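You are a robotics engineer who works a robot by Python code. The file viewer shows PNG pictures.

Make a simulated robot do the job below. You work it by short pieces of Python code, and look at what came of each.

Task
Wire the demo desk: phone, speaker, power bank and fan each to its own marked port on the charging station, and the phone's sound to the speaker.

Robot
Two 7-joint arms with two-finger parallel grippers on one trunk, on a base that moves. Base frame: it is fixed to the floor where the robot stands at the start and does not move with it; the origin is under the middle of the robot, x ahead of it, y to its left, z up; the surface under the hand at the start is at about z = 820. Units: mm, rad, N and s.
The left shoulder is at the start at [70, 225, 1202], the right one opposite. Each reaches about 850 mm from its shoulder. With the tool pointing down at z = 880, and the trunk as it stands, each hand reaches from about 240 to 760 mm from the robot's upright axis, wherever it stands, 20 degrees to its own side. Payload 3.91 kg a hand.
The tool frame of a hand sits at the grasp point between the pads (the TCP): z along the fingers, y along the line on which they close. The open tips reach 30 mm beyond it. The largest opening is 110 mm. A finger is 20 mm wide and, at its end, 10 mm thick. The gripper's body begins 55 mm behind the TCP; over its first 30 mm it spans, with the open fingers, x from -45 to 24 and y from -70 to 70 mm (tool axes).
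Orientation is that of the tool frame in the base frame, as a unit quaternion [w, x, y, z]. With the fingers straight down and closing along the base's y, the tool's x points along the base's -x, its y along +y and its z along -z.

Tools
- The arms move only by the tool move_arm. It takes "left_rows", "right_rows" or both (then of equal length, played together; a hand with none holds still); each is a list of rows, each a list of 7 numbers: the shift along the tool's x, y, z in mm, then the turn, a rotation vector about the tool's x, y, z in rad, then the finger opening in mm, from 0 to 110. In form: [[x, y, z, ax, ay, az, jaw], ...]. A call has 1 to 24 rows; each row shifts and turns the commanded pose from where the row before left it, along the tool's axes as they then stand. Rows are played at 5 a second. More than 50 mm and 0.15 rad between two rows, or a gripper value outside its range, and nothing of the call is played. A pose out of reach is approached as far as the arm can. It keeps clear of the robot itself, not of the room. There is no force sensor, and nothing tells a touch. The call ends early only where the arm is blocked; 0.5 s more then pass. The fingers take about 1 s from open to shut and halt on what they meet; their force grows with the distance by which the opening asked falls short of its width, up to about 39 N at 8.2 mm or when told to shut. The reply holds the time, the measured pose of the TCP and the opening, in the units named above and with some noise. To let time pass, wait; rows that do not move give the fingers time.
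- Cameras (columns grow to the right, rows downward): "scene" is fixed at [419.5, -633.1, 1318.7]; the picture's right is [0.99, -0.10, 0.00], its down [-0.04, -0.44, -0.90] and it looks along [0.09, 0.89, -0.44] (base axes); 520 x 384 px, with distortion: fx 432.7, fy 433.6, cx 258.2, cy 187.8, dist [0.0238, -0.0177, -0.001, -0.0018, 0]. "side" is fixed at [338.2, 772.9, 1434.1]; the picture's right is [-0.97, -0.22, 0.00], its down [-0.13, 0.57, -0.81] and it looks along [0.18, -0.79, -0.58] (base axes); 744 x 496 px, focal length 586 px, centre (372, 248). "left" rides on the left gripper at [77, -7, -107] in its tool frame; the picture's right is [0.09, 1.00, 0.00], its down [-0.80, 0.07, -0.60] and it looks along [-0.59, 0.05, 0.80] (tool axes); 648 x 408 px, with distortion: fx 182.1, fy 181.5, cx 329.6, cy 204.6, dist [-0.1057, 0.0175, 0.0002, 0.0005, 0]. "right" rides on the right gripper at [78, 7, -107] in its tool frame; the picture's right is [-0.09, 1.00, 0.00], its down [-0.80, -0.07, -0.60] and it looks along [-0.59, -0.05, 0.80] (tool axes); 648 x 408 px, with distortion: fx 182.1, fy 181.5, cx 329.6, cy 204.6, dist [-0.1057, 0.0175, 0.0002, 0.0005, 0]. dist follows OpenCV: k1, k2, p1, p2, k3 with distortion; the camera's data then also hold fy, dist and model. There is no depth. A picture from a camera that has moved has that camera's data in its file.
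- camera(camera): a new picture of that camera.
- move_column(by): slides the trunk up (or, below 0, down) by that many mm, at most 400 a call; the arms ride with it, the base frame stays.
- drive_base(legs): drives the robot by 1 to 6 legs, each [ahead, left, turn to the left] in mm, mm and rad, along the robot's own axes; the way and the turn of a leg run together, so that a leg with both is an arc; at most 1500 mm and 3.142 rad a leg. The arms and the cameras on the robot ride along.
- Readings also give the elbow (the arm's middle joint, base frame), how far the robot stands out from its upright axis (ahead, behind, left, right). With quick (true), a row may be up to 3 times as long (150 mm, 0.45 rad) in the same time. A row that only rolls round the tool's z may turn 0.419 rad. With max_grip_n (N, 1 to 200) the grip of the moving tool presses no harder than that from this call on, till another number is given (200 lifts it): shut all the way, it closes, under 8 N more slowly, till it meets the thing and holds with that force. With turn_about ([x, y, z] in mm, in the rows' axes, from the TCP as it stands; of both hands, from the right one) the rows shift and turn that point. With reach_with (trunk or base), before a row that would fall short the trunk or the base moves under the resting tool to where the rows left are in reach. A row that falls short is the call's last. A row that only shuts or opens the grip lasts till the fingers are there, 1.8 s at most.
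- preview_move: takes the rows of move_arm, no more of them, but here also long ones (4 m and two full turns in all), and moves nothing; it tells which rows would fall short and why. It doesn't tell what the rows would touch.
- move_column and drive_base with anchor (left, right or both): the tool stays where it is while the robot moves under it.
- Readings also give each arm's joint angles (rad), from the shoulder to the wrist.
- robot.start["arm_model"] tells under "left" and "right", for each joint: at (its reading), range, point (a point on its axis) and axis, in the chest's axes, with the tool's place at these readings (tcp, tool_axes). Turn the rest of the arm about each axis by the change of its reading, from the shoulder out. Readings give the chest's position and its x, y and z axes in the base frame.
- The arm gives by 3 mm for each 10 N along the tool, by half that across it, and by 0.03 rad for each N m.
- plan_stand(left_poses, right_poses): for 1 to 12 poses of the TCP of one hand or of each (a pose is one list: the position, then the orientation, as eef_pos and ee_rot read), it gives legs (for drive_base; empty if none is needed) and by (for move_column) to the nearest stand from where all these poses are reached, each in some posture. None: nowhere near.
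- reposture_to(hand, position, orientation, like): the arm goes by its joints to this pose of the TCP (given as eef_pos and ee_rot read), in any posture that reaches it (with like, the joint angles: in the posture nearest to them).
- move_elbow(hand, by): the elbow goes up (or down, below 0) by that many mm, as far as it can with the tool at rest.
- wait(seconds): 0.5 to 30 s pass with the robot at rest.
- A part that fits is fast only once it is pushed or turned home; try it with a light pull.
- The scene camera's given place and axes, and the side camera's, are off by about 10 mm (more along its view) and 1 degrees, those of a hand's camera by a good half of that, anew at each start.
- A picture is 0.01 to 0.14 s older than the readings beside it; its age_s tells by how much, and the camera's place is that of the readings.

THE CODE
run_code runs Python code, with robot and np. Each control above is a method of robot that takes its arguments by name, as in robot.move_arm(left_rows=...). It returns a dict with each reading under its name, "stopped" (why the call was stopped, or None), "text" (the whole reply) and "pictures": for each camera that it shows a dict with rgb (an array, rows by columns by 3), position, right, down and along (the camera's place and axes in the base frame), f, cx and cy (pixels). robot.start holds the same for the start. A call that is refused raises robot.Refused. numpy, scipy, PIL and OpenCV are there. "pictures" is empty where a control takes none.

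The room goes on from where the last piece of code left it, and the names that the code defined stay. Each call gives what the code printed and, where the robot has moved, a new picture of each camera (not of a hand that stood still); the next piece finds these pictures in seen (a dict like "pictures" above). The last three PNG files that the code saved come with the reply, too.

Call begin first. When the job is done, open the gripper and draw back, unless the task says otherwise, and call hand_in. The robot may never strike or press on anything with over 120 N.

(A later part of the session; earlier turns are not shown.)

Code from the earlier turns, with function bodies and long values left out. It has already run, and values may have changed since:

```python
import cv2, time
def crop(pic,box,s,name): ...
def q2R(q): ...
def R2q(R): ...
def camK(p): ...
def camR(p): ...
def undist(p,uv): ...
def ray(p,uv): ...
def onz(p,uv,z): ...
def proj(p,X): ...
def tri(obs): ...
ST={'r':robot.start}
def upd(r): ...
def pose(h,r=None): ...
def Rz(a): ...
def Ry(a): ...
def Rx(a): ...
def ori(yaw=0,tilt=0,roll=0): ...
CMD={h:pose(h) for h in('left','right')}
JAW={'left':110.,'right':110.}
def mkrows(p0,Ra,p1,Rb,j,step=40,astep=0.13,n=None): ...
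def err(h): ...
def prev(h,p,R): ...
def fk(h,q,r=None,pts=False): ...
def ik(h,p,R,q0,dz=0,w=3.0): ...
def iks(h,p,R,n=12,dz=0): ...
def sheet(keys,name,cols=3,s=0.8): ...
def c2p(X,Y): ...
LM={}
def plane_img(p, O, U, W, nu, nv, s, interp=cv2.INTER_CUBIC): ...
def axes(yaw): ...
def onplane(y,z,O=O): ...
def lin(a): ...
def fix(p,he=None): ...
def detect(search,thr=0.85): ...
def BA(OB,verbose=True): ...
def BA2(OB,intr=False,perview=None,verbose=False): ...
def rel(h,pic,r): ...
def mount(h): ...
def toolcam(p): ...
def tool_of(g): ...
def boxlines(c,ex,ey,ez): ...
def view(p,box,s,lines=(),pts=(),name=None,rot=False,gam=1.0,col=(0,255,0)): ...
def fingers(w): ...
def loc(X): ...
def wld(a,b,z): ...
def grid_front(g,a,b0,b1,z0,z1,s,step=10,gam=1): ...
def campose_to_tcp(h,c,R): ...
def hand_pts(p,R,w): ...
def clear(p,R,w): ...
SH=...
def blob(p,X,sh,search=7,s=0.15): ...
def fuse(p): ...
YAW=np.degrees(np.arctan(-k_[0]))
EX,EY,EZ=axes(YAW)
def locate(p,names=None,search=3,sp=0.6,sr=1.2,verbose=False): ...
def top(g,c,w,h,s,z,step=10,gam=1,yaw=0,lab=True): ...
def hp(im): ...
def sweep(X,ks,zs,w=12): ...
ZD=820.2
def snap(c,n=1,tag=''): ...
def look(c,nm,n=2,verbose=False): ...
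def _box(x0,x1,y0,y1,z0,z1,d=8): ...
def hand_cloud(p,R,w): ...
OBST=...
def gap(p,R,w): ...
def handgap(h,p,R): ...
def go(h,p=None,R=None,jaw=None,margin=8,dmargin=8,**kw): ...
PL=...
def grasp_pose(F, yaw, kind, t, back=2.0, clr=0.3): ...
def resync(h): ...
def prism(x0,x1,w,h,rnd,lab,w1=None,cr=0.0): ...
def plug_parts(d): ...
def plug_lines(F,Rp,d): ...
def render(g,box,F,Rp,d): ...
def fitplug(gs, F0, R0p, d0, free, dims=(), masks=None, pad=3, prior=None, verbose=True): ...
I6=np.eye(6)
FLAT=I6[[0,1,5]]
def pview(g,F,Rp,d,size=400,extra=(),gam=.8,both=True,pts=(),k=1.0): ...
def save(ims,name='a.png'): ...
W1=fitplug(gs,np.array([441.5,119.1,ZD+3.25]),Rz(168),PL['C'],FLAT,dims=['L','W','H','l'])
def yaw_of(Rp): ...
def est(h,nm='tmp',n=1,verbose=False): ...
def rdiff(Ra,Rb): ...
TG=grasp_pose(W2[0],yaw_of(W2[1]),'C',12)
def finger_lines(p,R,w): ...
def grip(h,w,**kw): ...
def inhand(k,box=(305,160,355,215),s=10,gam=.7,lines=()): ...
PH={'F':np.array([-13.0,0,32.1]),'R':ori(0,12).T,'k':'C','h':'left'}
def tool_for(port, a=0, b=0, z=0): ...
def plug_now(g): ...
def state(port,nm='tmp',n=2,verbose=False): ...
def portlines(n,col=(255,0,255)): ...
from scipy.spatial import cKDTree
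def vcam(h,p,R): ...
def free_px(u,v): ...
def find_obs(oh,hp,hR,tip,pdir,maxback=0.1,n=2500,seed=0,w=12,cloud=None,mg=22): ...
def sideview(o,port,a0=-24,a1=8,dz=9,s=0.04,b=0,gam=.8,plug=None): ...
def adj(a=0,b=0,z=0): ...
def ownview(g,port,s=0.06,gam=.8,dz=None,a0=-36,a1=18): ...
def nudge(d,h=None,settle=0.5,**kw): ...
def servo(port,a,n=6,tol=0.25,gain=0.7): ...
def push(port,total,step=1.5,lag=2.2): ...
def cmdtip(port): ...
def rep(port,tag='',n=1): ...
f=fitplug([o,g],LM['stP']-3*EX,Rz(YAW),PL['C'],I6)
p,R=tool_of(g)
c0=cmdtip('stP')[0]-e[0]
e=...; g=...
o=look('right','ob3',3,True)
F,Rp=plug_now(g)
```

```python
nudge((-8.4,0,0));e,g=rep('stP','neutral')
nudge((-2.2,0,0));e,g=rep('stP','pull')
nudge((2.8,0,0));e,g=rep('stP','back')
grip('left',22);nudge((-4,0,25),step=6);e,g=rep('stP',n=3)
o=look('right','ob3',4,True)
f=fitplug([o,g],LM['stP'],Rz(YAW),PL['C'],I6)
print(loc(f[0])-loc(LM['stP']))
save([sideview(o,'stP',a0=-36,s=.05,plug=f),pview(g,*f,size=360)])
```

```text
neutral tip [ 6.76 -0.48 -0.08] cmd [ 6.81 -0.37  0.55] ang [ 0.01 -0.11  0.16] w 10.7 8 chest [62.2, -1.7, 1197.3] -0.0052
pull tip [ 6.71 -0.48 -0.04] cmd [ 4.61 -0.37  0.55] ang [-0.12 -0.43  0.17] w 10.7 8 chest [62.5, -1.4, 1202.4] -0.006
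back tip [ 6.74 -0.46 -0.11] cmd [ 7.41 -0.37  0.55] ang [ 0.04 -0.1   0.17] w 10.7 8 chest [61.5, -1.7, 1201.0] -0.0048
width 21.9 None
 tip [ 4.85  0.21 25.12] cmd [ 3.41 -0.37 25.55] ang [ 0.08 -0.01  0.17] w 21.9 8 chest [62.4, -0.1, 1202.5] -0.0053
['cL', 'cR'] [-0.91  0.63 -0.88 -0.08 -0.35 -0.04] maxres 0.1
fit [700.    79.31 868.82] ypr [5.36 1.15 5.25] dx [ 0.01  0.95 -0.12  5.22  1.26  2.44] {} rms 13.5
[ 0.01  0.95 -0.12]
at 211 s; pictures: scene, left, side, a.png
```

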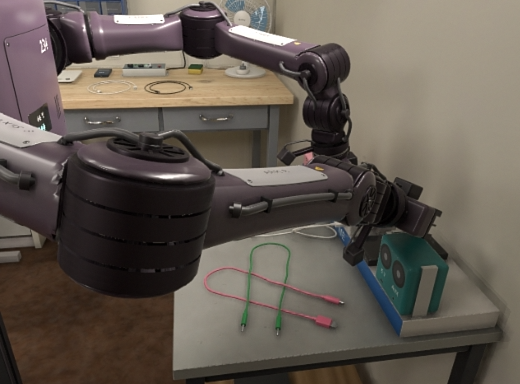

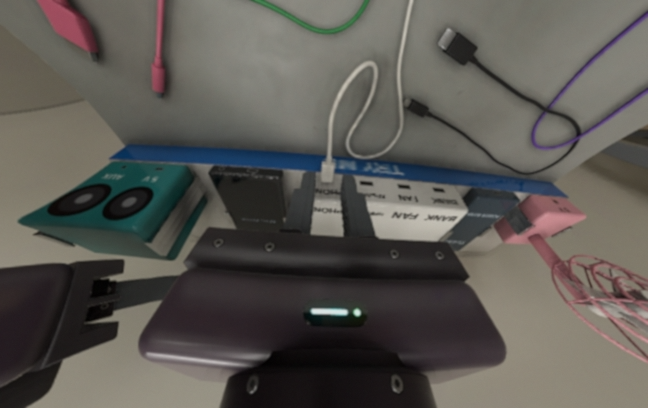

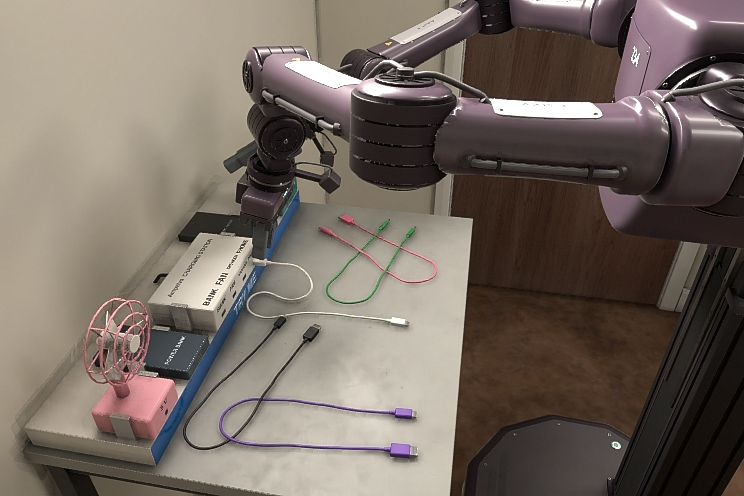

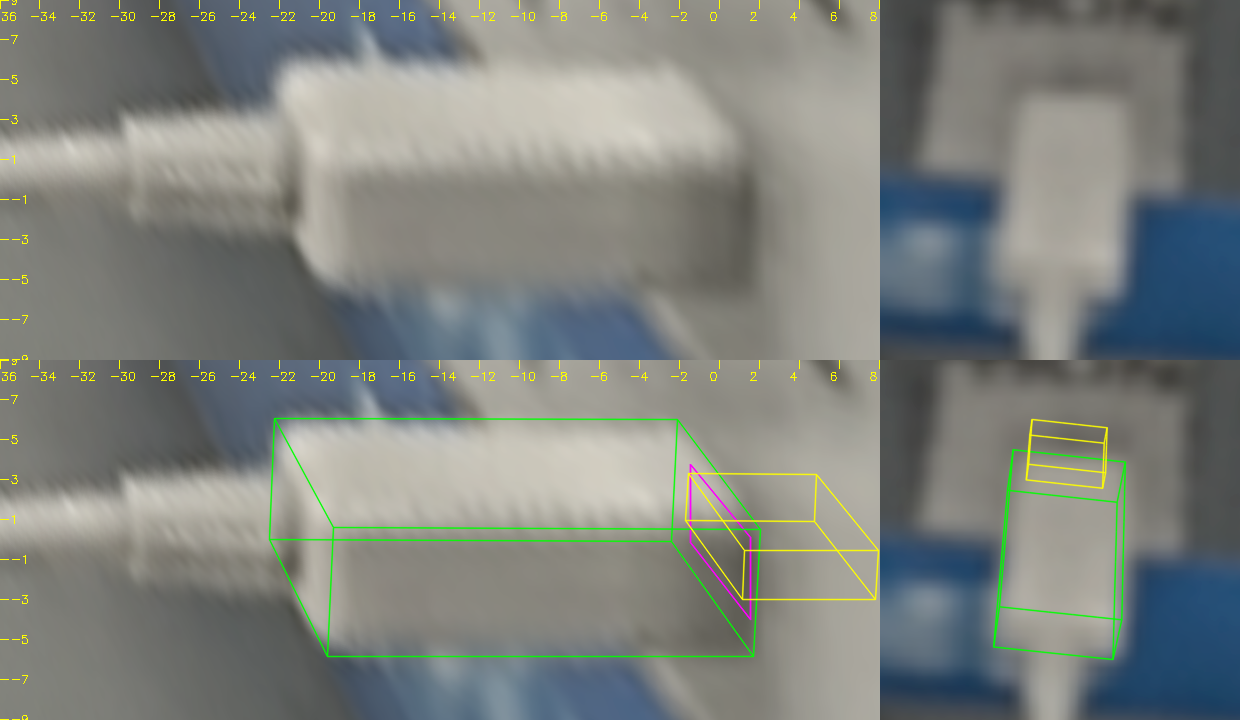

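```python
del SH['stP'];SHALL=dict(SH);SHALL['stP']=(9.8,4,1)
def portlines(n,col=(255,0,255)):
    w,h,sg=SHALL[n]
    if sg==0: w-=.9;h-=.9
    return [(a,b,col) for a,b in boxlines(LM[n],EX*0,EY*w/2,EZ*h/2)]
def plugged(n,k):
    SH.pop(n,None);l=loc(LM[n]);d=PL[k];OBST['plug_'+n]=(-d['L']-10,0,l[1]-d['W']/2,l[1]+d['W']/2,l[2]-d['H']/2,l[2]+d['H']/2)
go('left',CMD['left'][0]+[-15,0,40],margin=0,step=15);plugged('stP','C')
go('right',CMD['right'][0]+[-60,-25,25],step=20);go('right',[600,-230,1020],ori(20,35))
go('left',[560,110,970],ori(-40,12),jaw=32)
go('left',[500,120,950],ori(-130,12))
def hover(h,f,k,t=12,back=2.5,dz=25,jaw=None,nm='hov',via=True):
    global TG
    TG=grasp_pose(f[0],yaw_of(f[1]),k,t,back);jaw=jaw or PL[k]['W']+20
    if via: go(h,TG[0]+[0,0,dz+35],TG[1],jaw=jaw)
    go(h,TG[0]+[0,0,dz],TG[1],jaw=jaw,step=15,dmargin=2);upd(robot.wait(seconds=.5))
    p,R,g=est(h,nm,2);print('pose err',p-CMD[h][0],rdiff(R,TG[1]),g['nl']);return p,R,g
p,R,g=hover('left',W1,'C')
W1=fitplug([g],np.array([*W1[0][:2],ZD+3.25]),W1[1],PL['C'],FLAT)
save([pview(g,*W1,size=500,extra=finger_lines(p,R,32),k=2)])
```

```text
left at [660.7  78.4 960.4] err [-0.02  1.39 -0.38] [0.12 0.06 0.38] w 21.9 q [ 1.79  0.28 -1.85  1.27 -1.32  0.08  2.62]
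right at [712.  -96.4 996.1] err [0.88 0.77 0.18] [ 0.06  0.08 -0.19] w 0.0 q [ 1.56  0.85 -1.81  1.77 -0.25 -0.39  1.68]
right at [ 602.7 -228.3 1021.7] err [2.7 1.7 1.7] [0.05 0.13 0.08] w 0.0 q [ 1.86  1.15 -1.75  2.02 -1.06 -0.16  2.07]
left at [561.  110.2 969.5] err [ 1.   0.2 -0.5] [ 0.06 -0.35  0.28] w 31.8 q [ 1.93  0.63 -1.93  1.83 -1.17  0.13  2.09]
left at [501.  120.  948.9] err [ 1.   0.  -1.1] [-0.1  -0.01 -0.01] w 31.8 q [ 2.04  0.6  -2.13  1.86 -1.07  0.47  0.55]
left at [459.  115.2 911.2] err [-0.74 -0.03 -0.72] [ 0.17 -0.02 -0.11] w 31.8 q [ 2.05  0.39 -2.25  1.9  -1.06  0.47 -0.36]
left at [460.7 116.3 876.5] err [ 0.96  1.07 -0.42] [0.2  0.09 0.12] w 31.8 q [ 1.94  0.39 -2.24  1.86 -1.07  0.38 -0.39]
pose err [-0.49  0.52 -1.68] [0.24 0.07 0.12] []
fit [443.29 117.41 823.45] ypr [179.05   0.     0.  ] dx [-1.96  1.13 10.49] {} rms 11.1
at 224 s; pictures: scene, right, left, side, a.png
```

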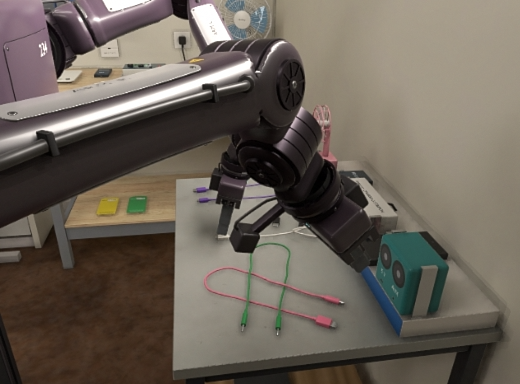

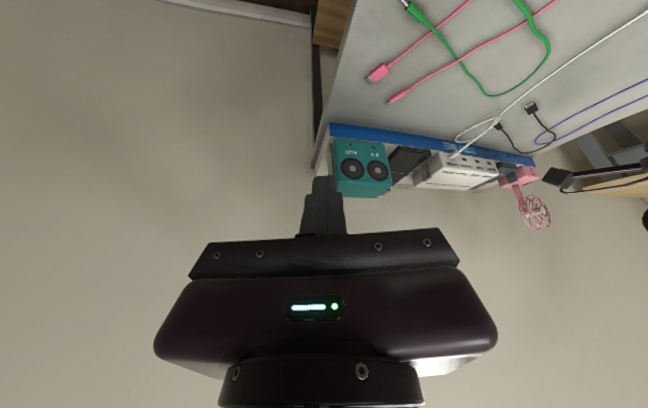

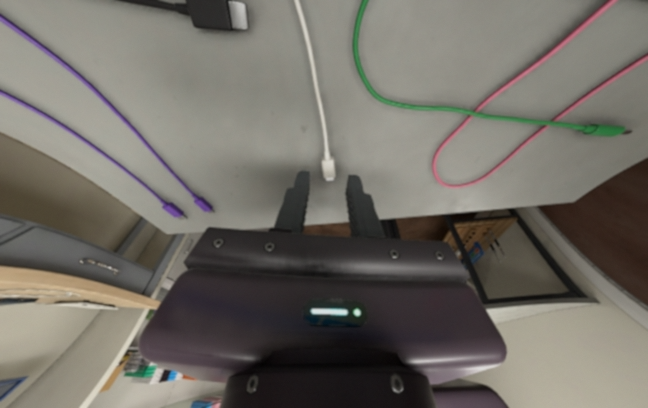

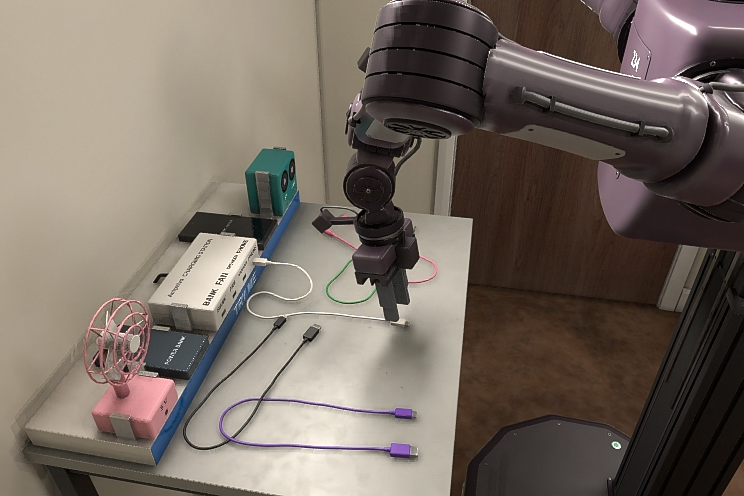

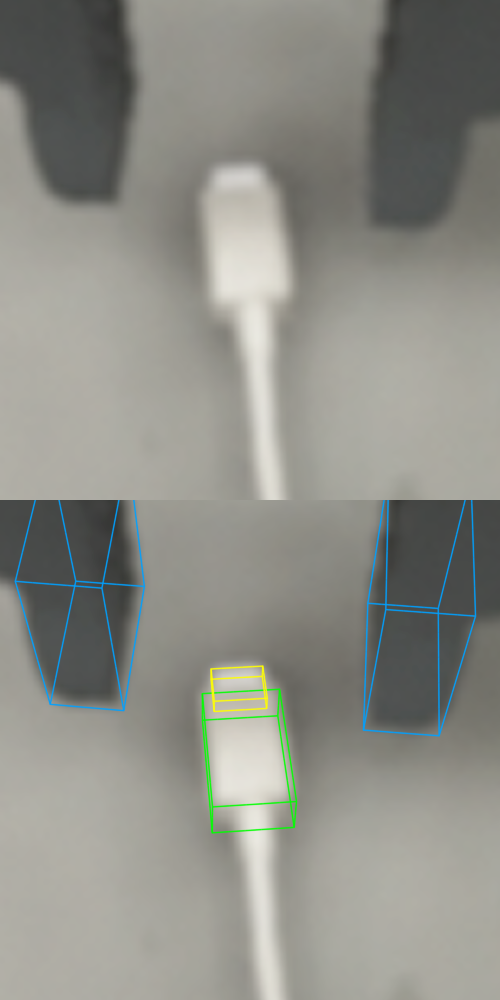

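```python
def fkpos(h): return fk(h,ST['r'][h+'_joint angles'])[0]
def descend(h,f,k,t=12,back=2.5,clr=0.3,refit=True):
    global TG
    offs=[];ims=[];w=JAW[h]
    for dz in(12,4,0):
        TG=grasp_pose(f[0],yaw_of(f[1]),k,t,back,clr);off=np.mean(offs,0) if offs else np.zeros(3)
        go(h,TG[0]-off+[0,0,dz],TG[1],step=4,dmargin=-3,verbose=False);upd(robot.wait(seconds=.5))
        p,R,g=est(h,'desc',2);offs.append(p-CMD[h][0])
        f2=fitplug([g],f[0],f[1],PL[k],FLAT,verbose=False,prior=[2,2,4])
        print(dz,'tool-target',p-TG[0],'ang',rdiff(R,TG[1]),'plug shift',(f2[0]-f[0])@f[1],round(yaw_of(f2[1])-yaw_of(f[1]),1),len(g['nl']))
        ims.append(pview(g,*f2,size=330,extra=finger_lines(p,R,w),k=2))
        if dz==12 and refit: f=f2
    PH.update(F=((f2[0]+f[0])/2-p)@R*[1,0,1],R=R.T@Rz(yaw_of(-R)),k=k,h=h);print('in hand',PH['F'],'lateral',((f2[0]-p)@R)[1]);save(ims);return f
def close_lift(h,k,dz=25):
    grip(h,PL[k]['W']+4);grip(h,0,max_grip_n=200);look(h,'c0',2)
    go(h,CMD[h][0]+[0,0,dz],step=6,dmargin=-3,margin=0);upd(robot.wait(seconds=.5));g=look(h,'c1',2)
    save([inhand(x,box=(300,155,360,215),s=7) for x in('desc','c0','c1')]+[cv2.resize(ownview(g,None),(404,420))],'b.png')
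W1=descend('left',W1,'C',back=3)
```

```text
12 tool-target [ 1.38  1.74 12.33] ang [-0.03 -0.01 -0.  ] plug shift [ 1.21 -0.1   0.  ] -358.9 0
4 tool-target [-0.41 -0.92  2.56] ang [0.08 0.1  0.22] plug shift [-0.72  0.34  0.  ] 359.7 0
0 tool-target [-0.21 -0.3   0.05] ang [0.1  0.09 0.17] plug shift [-0.39  0.52  0.  ] 0.1 0
in hand [-12.22  -0.    31.79] lateral 0.22189273664876152
at 228 s; pictures: scene, left, side, a.png
```

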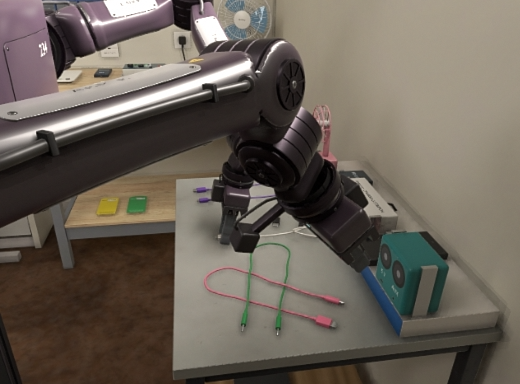

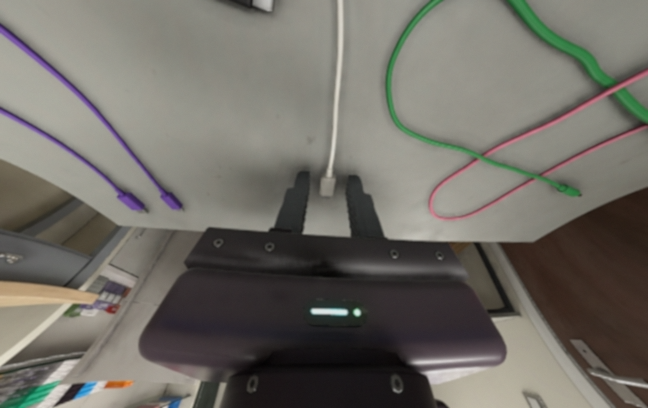

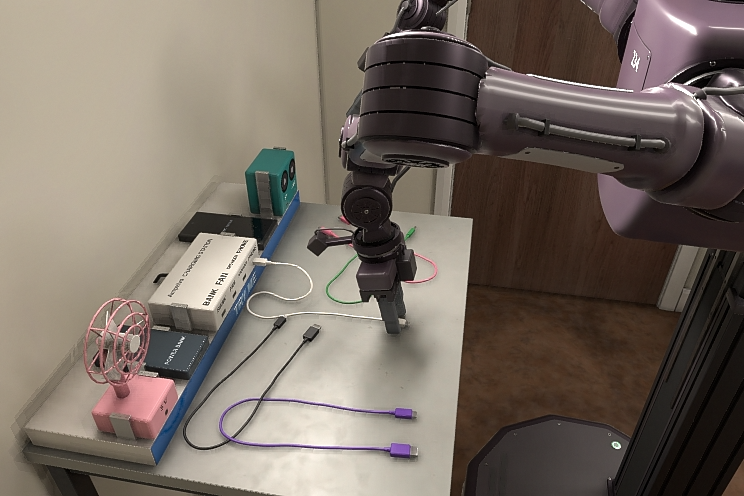

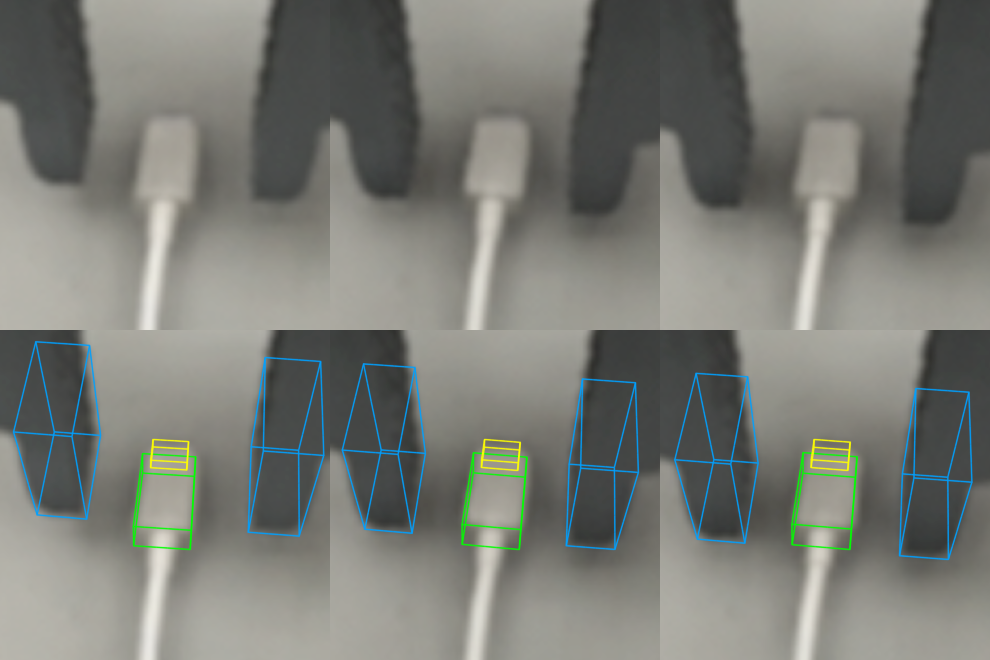

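```python
close_lift('left','C')
go('left',[430,115,960],ori(-178,12),step=15)
go('left',[420,90,990],ori(-120,12),step=15,astep=.08)
```

```text
width 15.7 None
width 11.2 None
left at [460.9 116.2 878.3] err [ 0.98 -0.11  0.98] [ 0.15 -0.29  0.16] w 11.2 q [ 1.92  0.45 -2.2   1.87 -1.08  0.36 -0.22]
left at [428.8 115.  960.5] err [-1.2  0.   0.5] [ 0.11 -0.05  0.18] w 11.2 q [ 2.1   0.55 -2.09  2.05 -1.19  0.5  -0.1 ]
left at [421.1  90.  988.7] err [ 1.1  0.  -1.3] [-0.04 -0.09  0.1 ] w 11.2 q [ 2.04  0.71 -1.91  2.18 -1.17  0.39  0.97]
at 237 s; pictures: scene, left, side, b.png
```

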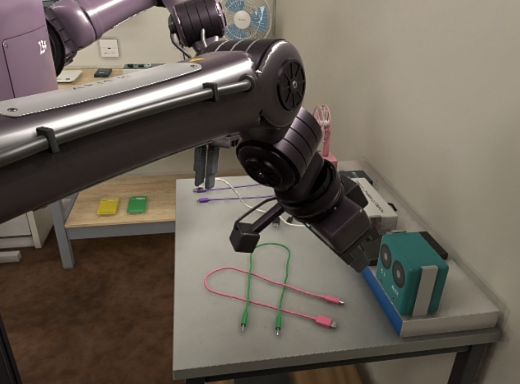

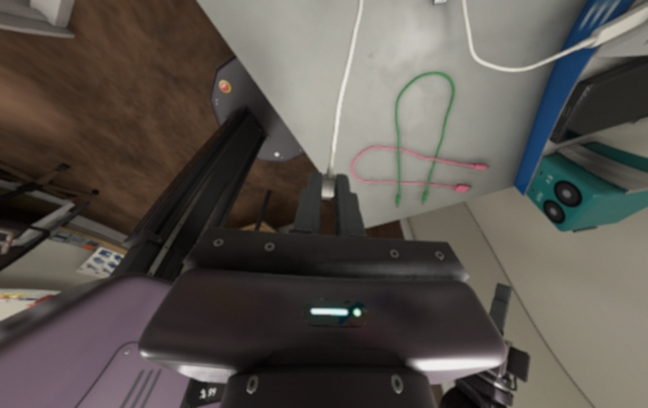

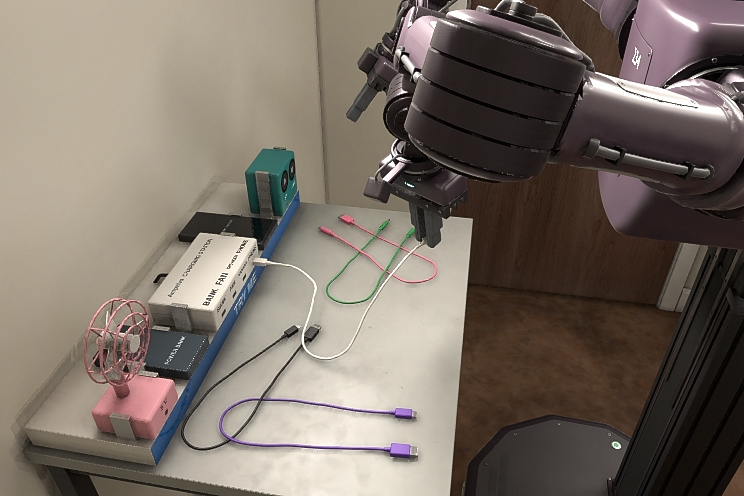

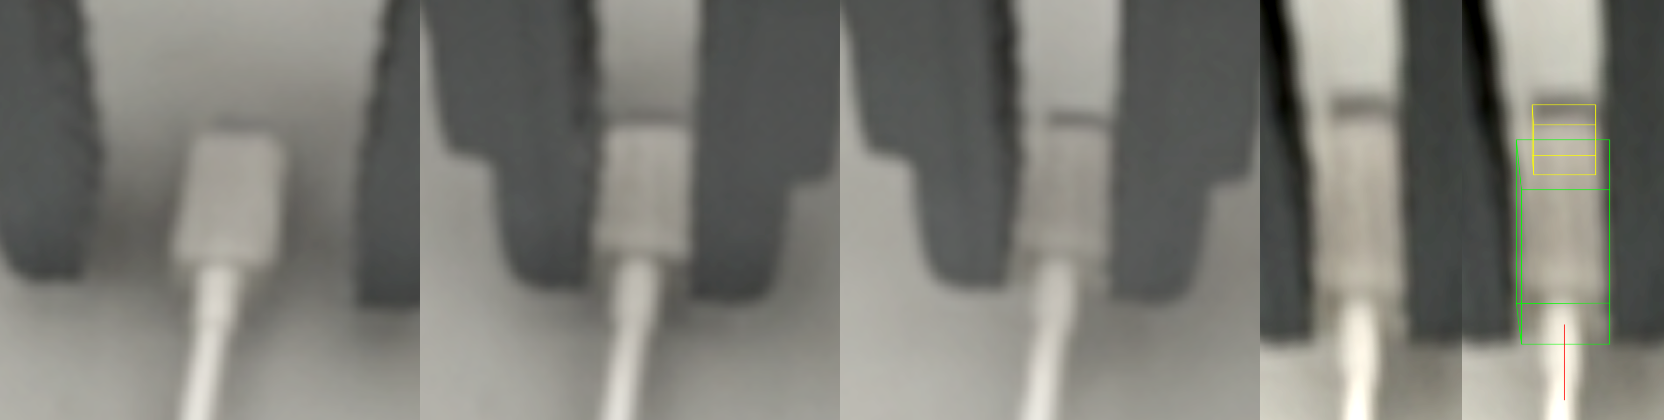

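```python
go('left',[470,40,970],ori(-60,12),step=15,astep=.08)
go('left',[570,10,935],ori(YAW,12),step=15,astep=.08)
adj(-0.3,0.1,1.5)
def to_port(port,a=-18):
    p,R=tool_for(port,a-PL[PH['k']]['l']+6.7);h=PH['h']
    go(h,p-25*EX+[0,0,6],R,step=15,margin=3);go(h,p,R,step=6,margin=3);upd(robot.wait(seconds=.5));return rep(port)
to_port('phC')
def obs_pose(oh,port,hold=None):
    hh='left' if oh=='right' else 'right';s=1 if oh=='right' else -1;tip=LM[port]-3*EX
    hp,hR=hold or tool_for(port,0);tree=cKDTree(np.vstack([hand_cloud(hp,hR,30),hand_cloud(hp-20*EX+20*EZ,hR,30)]));out=[]
    for da in(-50,-60,-75):
      for db in(190,210,230,255):
        for dz in(65,80,95,110):
          for yaw in(25,32,40):
            for t in(55,63,70):
                R=ori(YAW+s*(yaw-3),t,0);c=tip+da*EX-s*db*EY+dz*EZ;p=campose_to_tcp(oh,c,R);g=vcam(oh,p,R);cc=(tip-c)@camR(g)
                if np.hypot(*cc[:2])/cc[2]>1.7: continue
                uv=proj(g,[tip,tip+EZ,tip+EX,tip-12*EX])
                if not(free_px(*uv[0]) and free_px(*uv[3])): continue
                out.append((np.linalg.norm(uv[1]-uv[0])+.3*np.linalg.norm(uv[2]-uv[0]),p,R,(da,db,dz,yaw,t)))
    out.sort(key=lambda a:-a[0])
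    for sc,p,R,x in out:
        if min(gap(p,R,2).values())<12 or tree.query(hand_cloud(p,R,2))[0].min()<25: continue
        q,e,m=ik(oh,p,R,[1.5,.6,-1.8,1.5,-.3,-.3,1.7])
        if e>1 or m<0.1: continue
        print('obs',round(sc,2),x,p,'margin',round(m,2));return p,R
    print('none')
OP=obs_pose('right','phC')
```

```text
left at [471.7  40.1 969. ] err [ 1.7  0.1 -1. ] [ 0.24 -0.06  0.19] w 11.2 q [ 1.91  0.54 -1.83  2.06 -1.18  0.12  2.06]
left at [572.1   8.9 934. ] err [ 2.1 -1.1 -1. ] [ 0.05  0.06 -0.09] w 11.2 q [ 1.78  0.22 -1.83  1.57 -1.31 -0.01  2.96]
left at [644.6  -4.7 894.3] err [ 1.97 -1.   -1.28] [ 0.06 -0.08 -0.2 ] w 11.2 q [ 1.68  0.05 -1.92  1.15 -1.21  0.04  2.74]
left at [669.   -4.1 888.8] err [ 1.4  -1.65 -0.78] [ 0.05  0.04 -0.19] w 11.2 q [ 1.66 -0.   -1.95  0.99 -1.19  0.09  2.65]
 tip [-9.17 -1.02 -1.08] cmd [-11.3  -0.    0. ] ang [ 0.15  0.03 -0.21] w 11.2 7 chest [62.8, -1.2, 1197.9] -0.0047
obs 2.28 (-60, 210, 80, 32, 70) [ 772.56 -150.49  981.8 ] margin 1.0
at 247 s; pictures: scene, left, side
```

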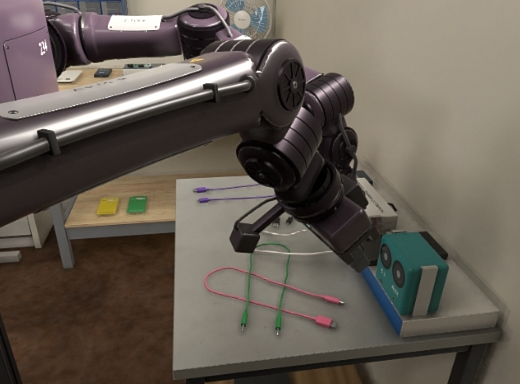

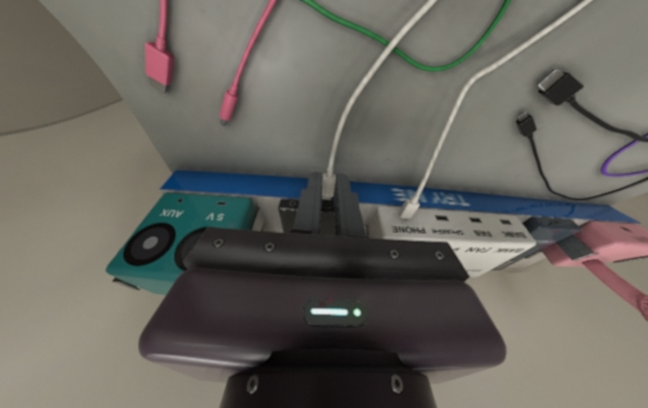

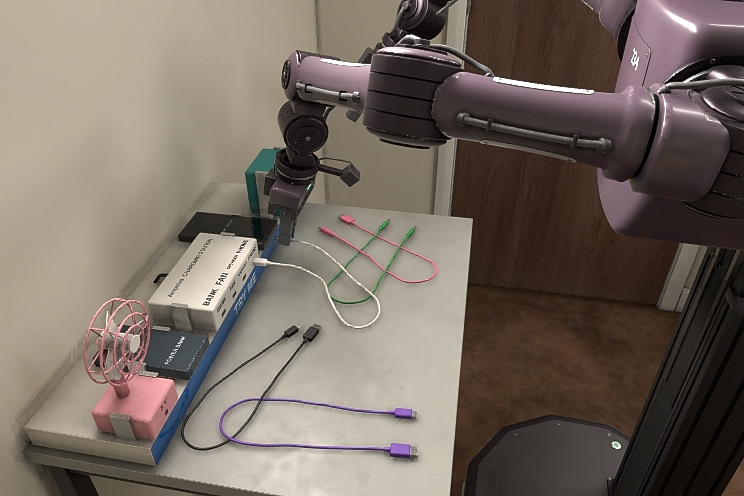

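```python
def goto_obs(oh,OP):
    p,R=OP;s=1 if oh=='right' else -1
    go(oh,p-110*EX-s*60*EY+40*EZ,R,jaw=2);go(oh,p-40*EX-s*15*EY+15*EZ,R,step=25);go(oh,p,R,step=15);upd(robot.wait(seconds=.5))
def leave_obs(oh):
    s=1 if oh=='right' else -1;p,R=CMD[oh];go(oh,p-40*EX-s*15*EY+15*EZ,step=20);go(oh,p-110*EX-s*60*EY+40*EZ)
def both(port,n=3,a0=-24):
    oh='left' if PH['h']=='right' else 'right';e,g=rep(port,n=n);o=look(oh,'ob',n,True);F,Rp=plug_now(g)
    save([sideview(o,port,plug=(F,Rp,PL[PH['k']]),a0=a0,a1=a0+32,gam=.65),ownview(g,port)]);return e,g,o
goto_obs('right',OP)
e,g=servo('phC',-5,n=3,tol=.5)
e,g,o=both('phC')
```

```text
right at [ 666.2 -213.6 1022.4] err [0.51 2.31 0.6 ] [0.17 0.12 0.02] w 0.0 q [ 1.52  1.28 -1.81  1.94 -0.08 -0.12  1.49]
right at [ 735.8 -165.4  995.3] err [ 2.45  2.07 -1.5 ] [0.26 0.15 0.09] w 0.0 q [ 1.49  0.99 -1.82  1.68 -0.02 -0.14  1.54]
right at [ 775.6 -148.6  981.2] err [ 3.04  1.89 -0.6 ] [0.17 0.12 0.02] w 0.0 q [ 1.48  0.84 -1.84  1.49  0.   -0.1   1.57]
tip [-9.2  -0.97 -1.15] ang [ 0.12  0.04 -0.26] 6
tip [-5.05 -0.24  0.78] ang [ 0.16  0.01 -0.23] 7
tip [-5.05 -0.2   0.74] ang [ 0.15  0.01 -0.22] 7
 tip [-5.06 -0.21  0.74] cmd [-7.07  0.85  0.26] ang [ 0.15  0.02 -0.22] w 11.2 7 chest [62.0, -1.8, 1196.9] -0.0052
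['cL', 'cR'] [-0.73 -0.26 -0.68 -0.3  -0.46  0.75] maxres 0.7
at 254 s; pictures: scene, right, left, side, a.png
```

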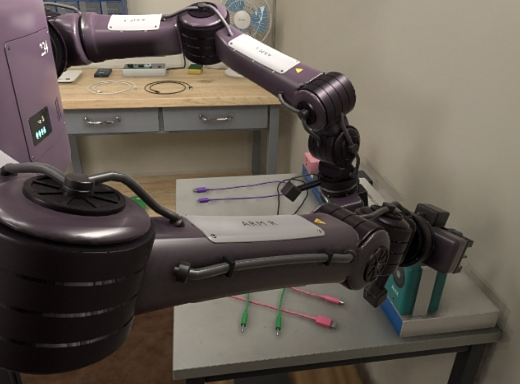

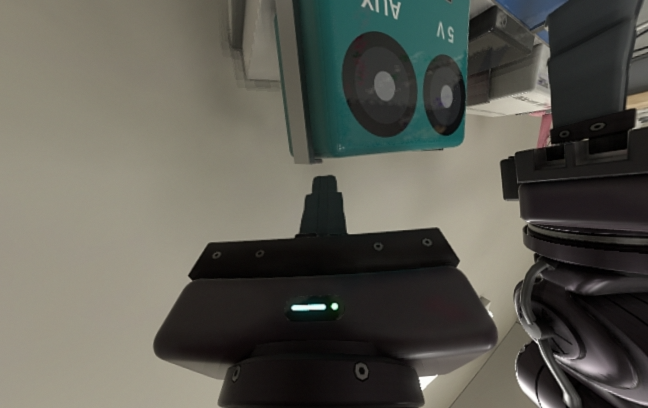

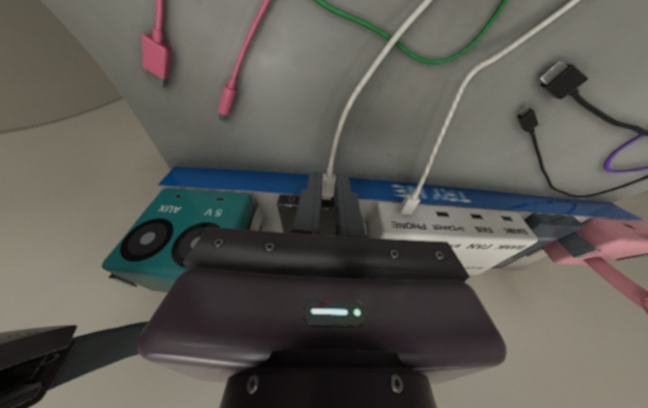

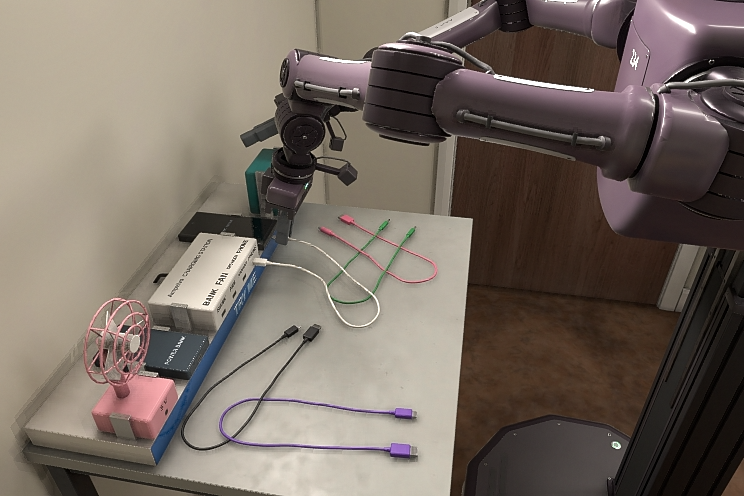

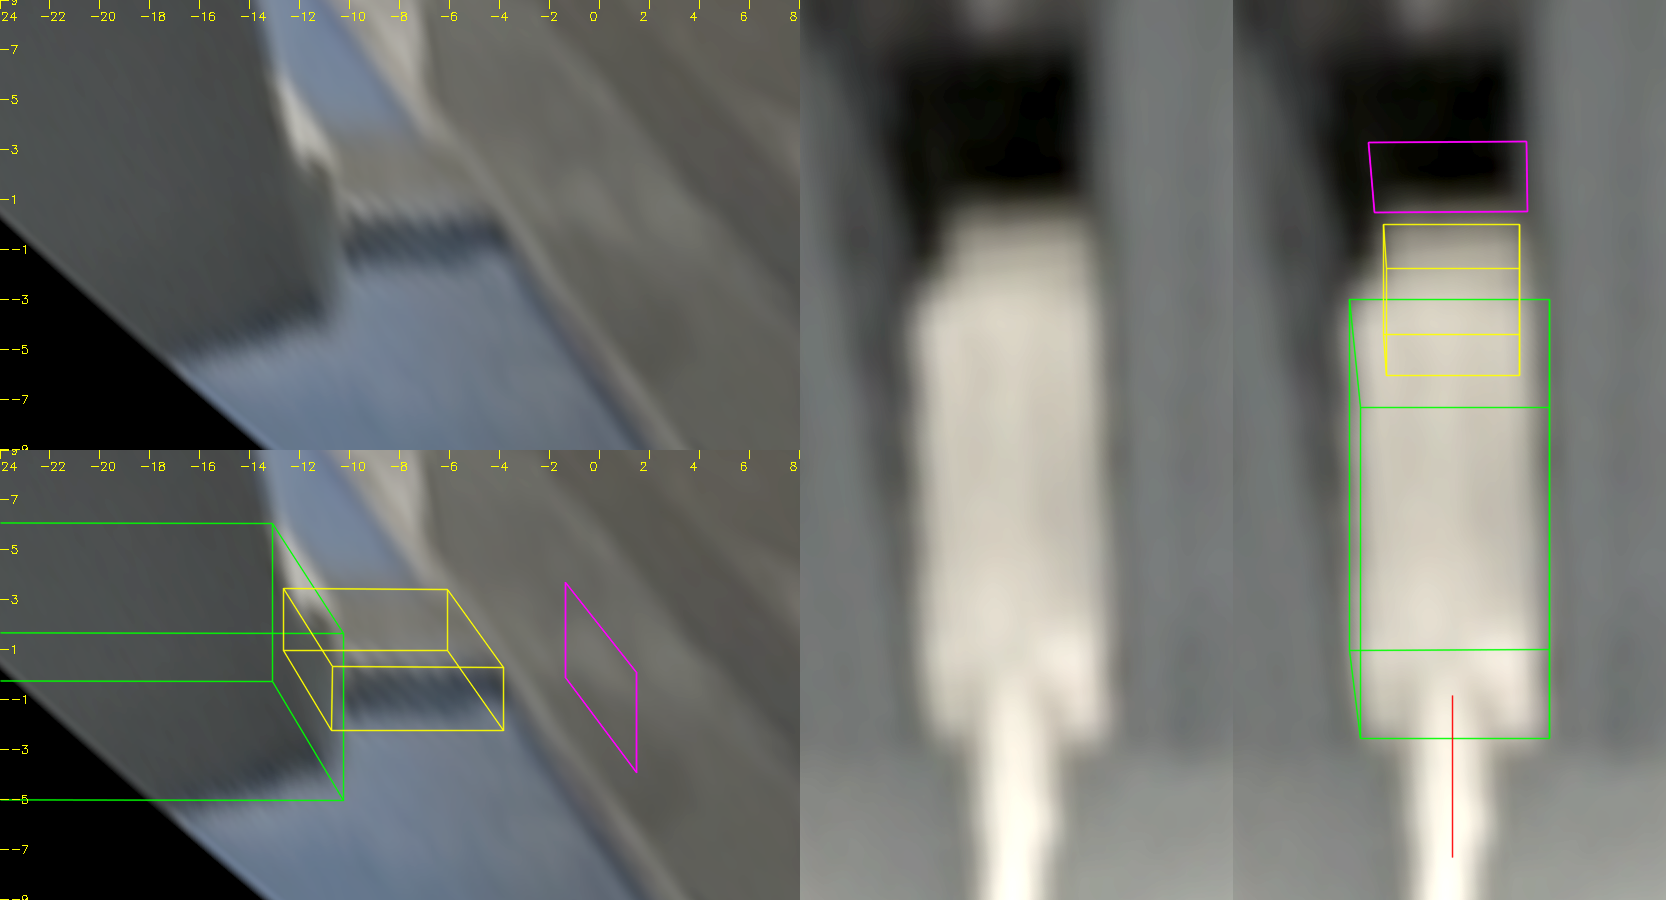

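```python
def insert(port,maxlag=8.5,stuck=3.5):
    l=PL[PH['k']]['l']
    e,g=rep(port,'start')
    # creep up to the mouth, correcting sideways on the way
    for i in range(12):
        if e[0]>-1.6 and np.abs(e[1:]).max()<0.35: break
        da=min(1.2,-1.1-e[0]) if e[0]<-1.6 else(0 if e[0]<-0.6 else -0.6)
        nudge((da,-0.7*e[1],-0.7*e[2]));e,g=rep(port,'near')
    off=cmdtip(port)-e;PH['off']=off;first=True
    for i in range(40):
        lag=(cmdtip(port)-e-off)[0]
        if e[0]>l-0.7 and lag>4: print('HOME');return True
        if e[0]<1.3 and lag>stuck: print('stuck at mouth');return False
        if lag>maxlag: print('stuck');return False
        side=-(cmdtip(port)-off)[1:]*0.5 if e[0]>1.5 else -0.5*e[1:]*(np.abs(e[1:])>.3)
        nudge((1.0 if(e[0]<1.3 or lag>5) else 1.5,*side));e,g=rep(port,'push lag %.1f'%lag)
def finish(port,open_by=10):
    h=PH['h'];e,g=rep(port);d=e+PH['off']-cmdtip(port)
    nudge((d[0],0,0));e0,g=rep(port,'neutral')
    nudge((-2.2,0,0));e1,g=rep(port,'pull');nudge((3.2,0,0));rep(port,'back')
    print('moved by the pull',e1[0]-e0[0])
    grip(h,PL[PH['k']]['W']+open_by);nudge((-2,0,0));nudge((-2,0,25),step=6)
    e,g=rep(port,n=3);oh='left' if h=='right' else 'right';o=look(oh,'ob',3,True);f=(LM[port],Rz(YAW),PL[PH['k']])
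    save([sideview(o,port,a0=-36,s=.05,plug=f,gam=.65),pview(g,*f,size=360,gam=.65)])
adj(0.2,0.1,0.3)
ok=insert('phC')
e,g,o=both('phC')
```

```text
start tip [-4.86 -0.11  1.05] cmd [-6.87  0.95  0.56] ang [ 0.15  0.02 -0.22] w 11.2 7 chest [62.0, -1.8, 1196.9] -0.0052
near tip [-4.11  0.76  0.13] cmd [-5.67  1.02 -0.17] ang [ 0.14  0.07 -0.24] w 11.2 7 chest [62.0, -1.8, 1196.9] -0.0052
near tip [-2.91 -0.3  -0.08] cmd [-4.47  0.49 -0.26] ang [ 0.16 -0.03 -0.23] w 11.2 7 chest [62.0, -1.9, 1196.9] -0.0052
near tip [-2.24 -0.43 -0.96] cmd [-3.27  0.7  -0.21] ang [ 0.13 -0.01 -0.25] w 11.2 6 chest [62.0, -1.8, 1196.9] -0.0052
near tip [-0.97  0.61 -0.06] cmd [-2.13  1.    0.46] ang [ 0.21  0.17 -0.2 ] w 11.2 7 chest [62.1, -1.8, 1196.9] -0.0053
near tip [-0.98  0.66 -0.06] cmd [-2.13  0.57  0.5 ] ang [ 0.2   0.16 -0.2 ] w 11.2 7 chest [62.1, -1.8, 1196.9] -0.0053
near tip [-0.55 -0.06 -0.08] cmd [-2.13  0.11  0.55] ang [ 0.22  0.15 -0.16] w 10.7 6 chest [61.9, -1.7, 1196.9] -0.0052
push lag 0.0 tip [-0.38 -0.28 -0.07] cmd [-1.13  0.11  0.55] ang [ 0.19  0.18 -0.23] w 10.7 6 chest [61.8, -1.8, 1196.9] -0.005
push lag 0.8 tip [ 0.42 -0.46 -0.1 ] cmd [-0.13  0.11  0.55] ang [ 0.17  0.25 -0.22] w 10.7 6 chest [60.8, -0.6, 1198.3] -0.0048
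push lag 1.0 tip [ 0.84 -0.24 -0.09] cmd [0.87 0.34 0.55] ang [0.02 0.13 0.08] w 10.7 7 chest [60.6, -0.8, 1198.3] -0.0046
push lag 1.6 tip [ 1.2  -0.25 -0.09] cmd [1.87 0.34 0.55] ang [0.04 0.25 0.11] w 10.7 7 chest [61.2, -2.2, 1196.7] -0.0043
push lag 2.2 tip [ 1.24 -0.31 -0.09] cmd [2.87 0.34 0.55] ang [0.08 0.37 0.14] w 10.7 7 chest [61.1, -2.2, 1196.7] -0.0042
push lag 3.2 tip [ 1.48 -0.36 -0.05] cmd [3.87 0.5  0.55] ang [0.11 0.48 0.14] w 10.7 7 chest [60.8, -2.1, 1196.7] -0.0039
push lag 4.0 tip [ 2.35 -0.36 -0.09] cmd [5.37 0.68 0.55] ang [0.07 0.58 0.08] w 10.7 7 chest [60.1, -3.2, 1197.5] -0.0036
push lag 4.6 tip [ 3.16 -0.29 -0.07] cmd [6.87 0.43 0.59] ang [0.11 0.64 0.06] w 10.7 7 chest [58.0, -2.2, 1197.1] -0.0028
push lag 5.3 tip [ 3.31 -0.31 -0.07] cmd [7.87 0.3  0.61] ang [0.22 0.63 0.17] w 10.7 7 chest [57.9, -2.0, 1197.0] -0.0027
push lag 6.1 tip [ 6.19 -0.25 -0.07] cmd [8.87 0.24 0.62] ang [0.26 0.44 0.24] w 10.7 7 chest [59.9, -0.9, 1197.2] -0.0032
HOME
 tip [ 6.2  -0.23 -0.06] cmd [8.87 0.24 0.62] ang [0.26 0.42 0.24] w 10.7 7 chest [59.9, -0.9, 1197.2] -0.0032
['cL', 'cR'] [-0.43 -0.12 -0.   -0.56 -0.86  0.85] maxres 0.8
at 269 s; pictures: scene, left, side, a.png
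```

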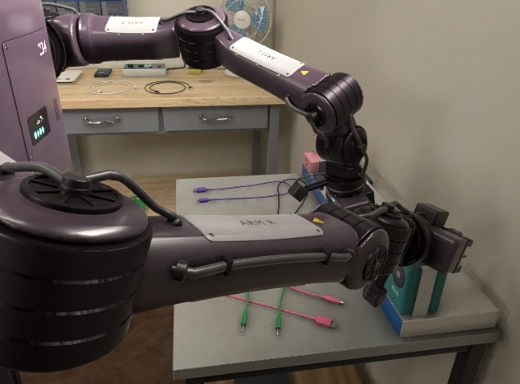

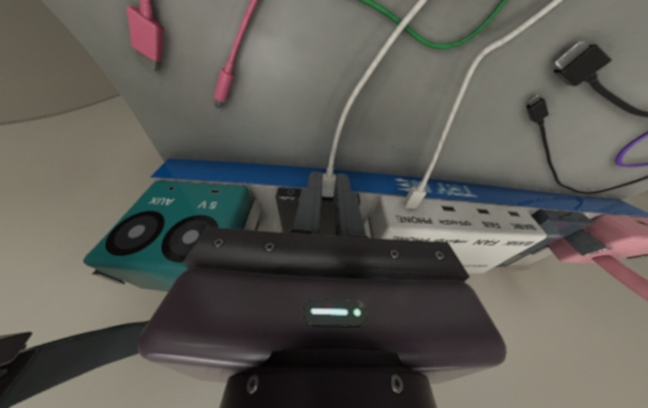

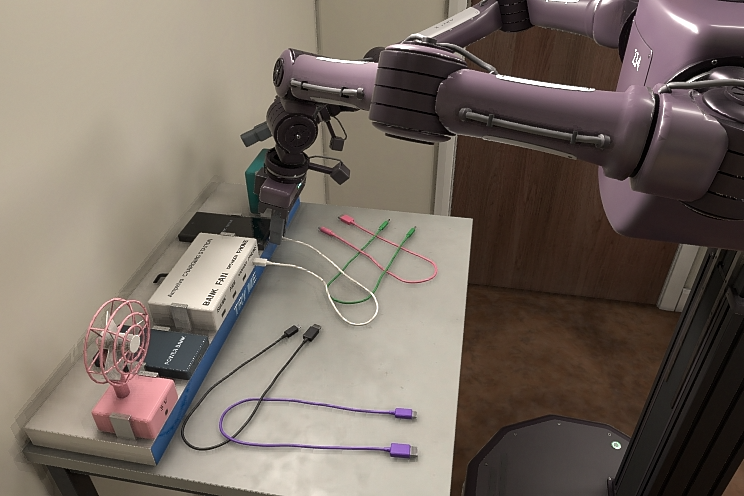

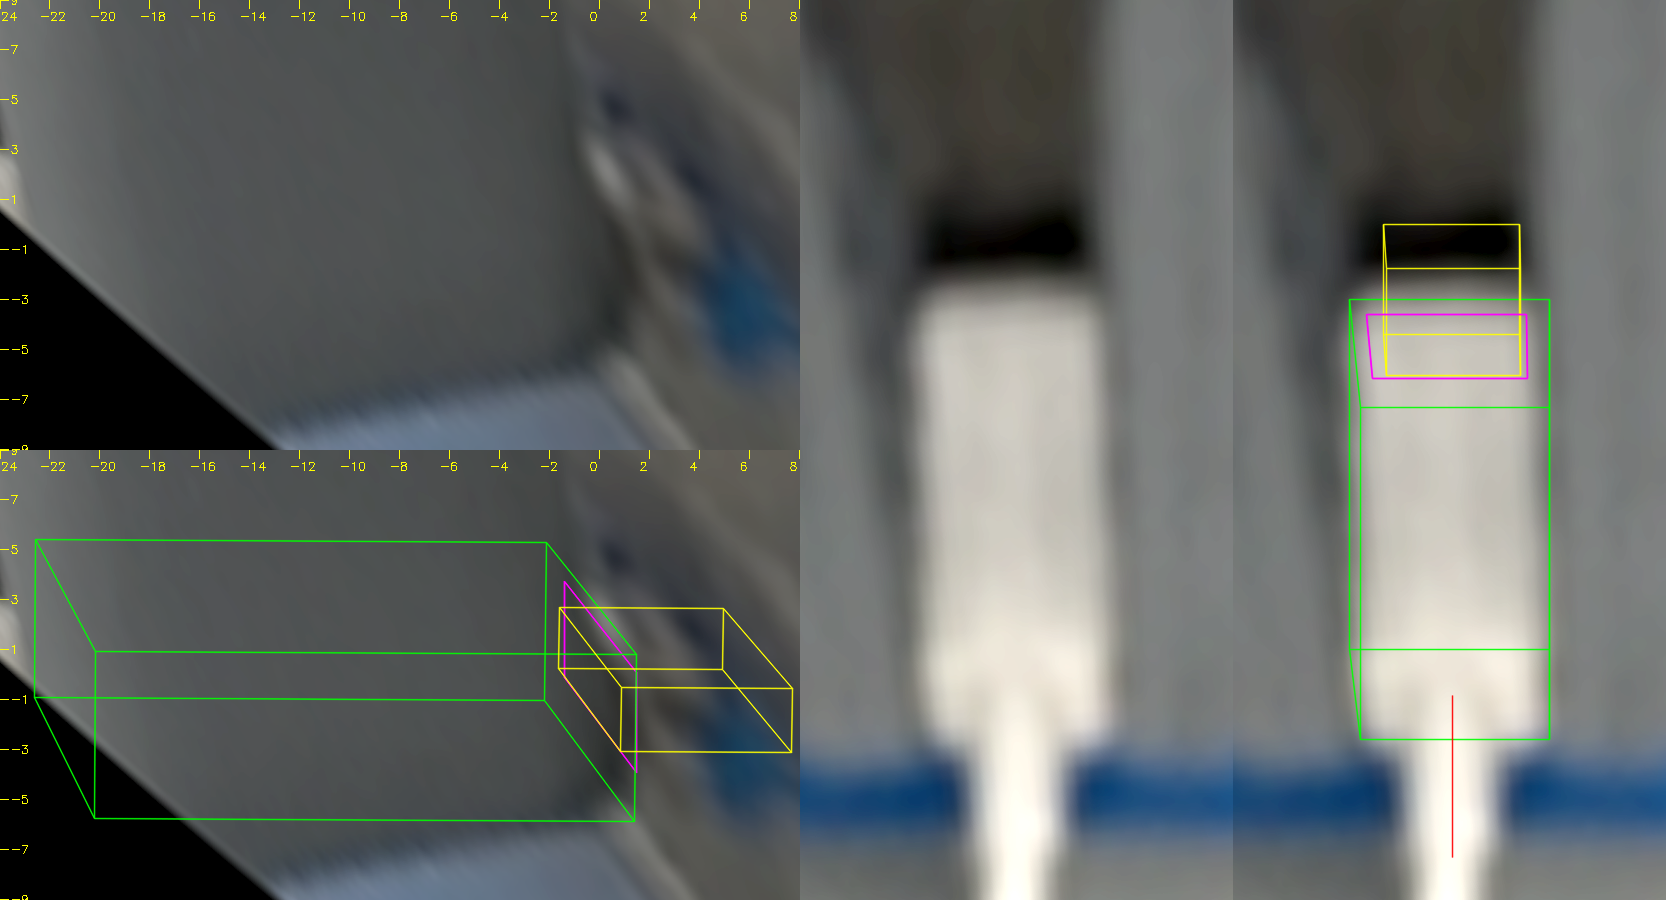

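```python
nudge((1.5,0,0));rep('phC','seat')
finish('phC')
```

```text
seat tip [ 6.66 -0.26 -0.09] cmd [10.37  0.24  0.62] ang [0.26 0.71 0.18] w 10.7 7 chest [59.5, -1.6, 1197.7] -0.0027
 tip [ 6.65 -0.25 -0.08] cmd [10.37  0.24  0.62] ang [0.26 0.72 0.18] w 10.7 7 chest [59.5, -1.6, 1197.7] -0.0027
neutral tip [ 6.7  -0.19 -0.  ] cmd [5.07 0.24 0.62] ang [ 0.14 -0.11  0.32] w 10.7 7 chest [61.6, -0.9, 1197.3] -0.0046
pull tip [ 6.67 -0.26 -0.02] cmd [2.87 0.24 0.62] ang [ 0.1  -0.23  0.23] w 10.7 7 chest [61.6, -0.3, 1197.4] -0.0058
back tip [ 6.67 -0.21 -0.01] cmd [6.07 0.24 0.62] ang [ 0.12 -0.03  0.23] w 10.7 7 chest [61.4, -1.7, 1196.9] -0.0049
moved by the pull -0.025145022826818852
width 21.7 None
 tip [ 3.68 -0.7  25.56] cmd [ 2.07  0.24 25.62] ang [0.23 0.07 0.23] w 21.7 8 chest [61.8, -1.8, 1196.9] -0.0052
['cL', 'cR'] [-0.37 -0.25  0.2  -0.66 -1.15  0.93] maxres 0.9
at 278 s; pictures: scene, left, side, a.png
```

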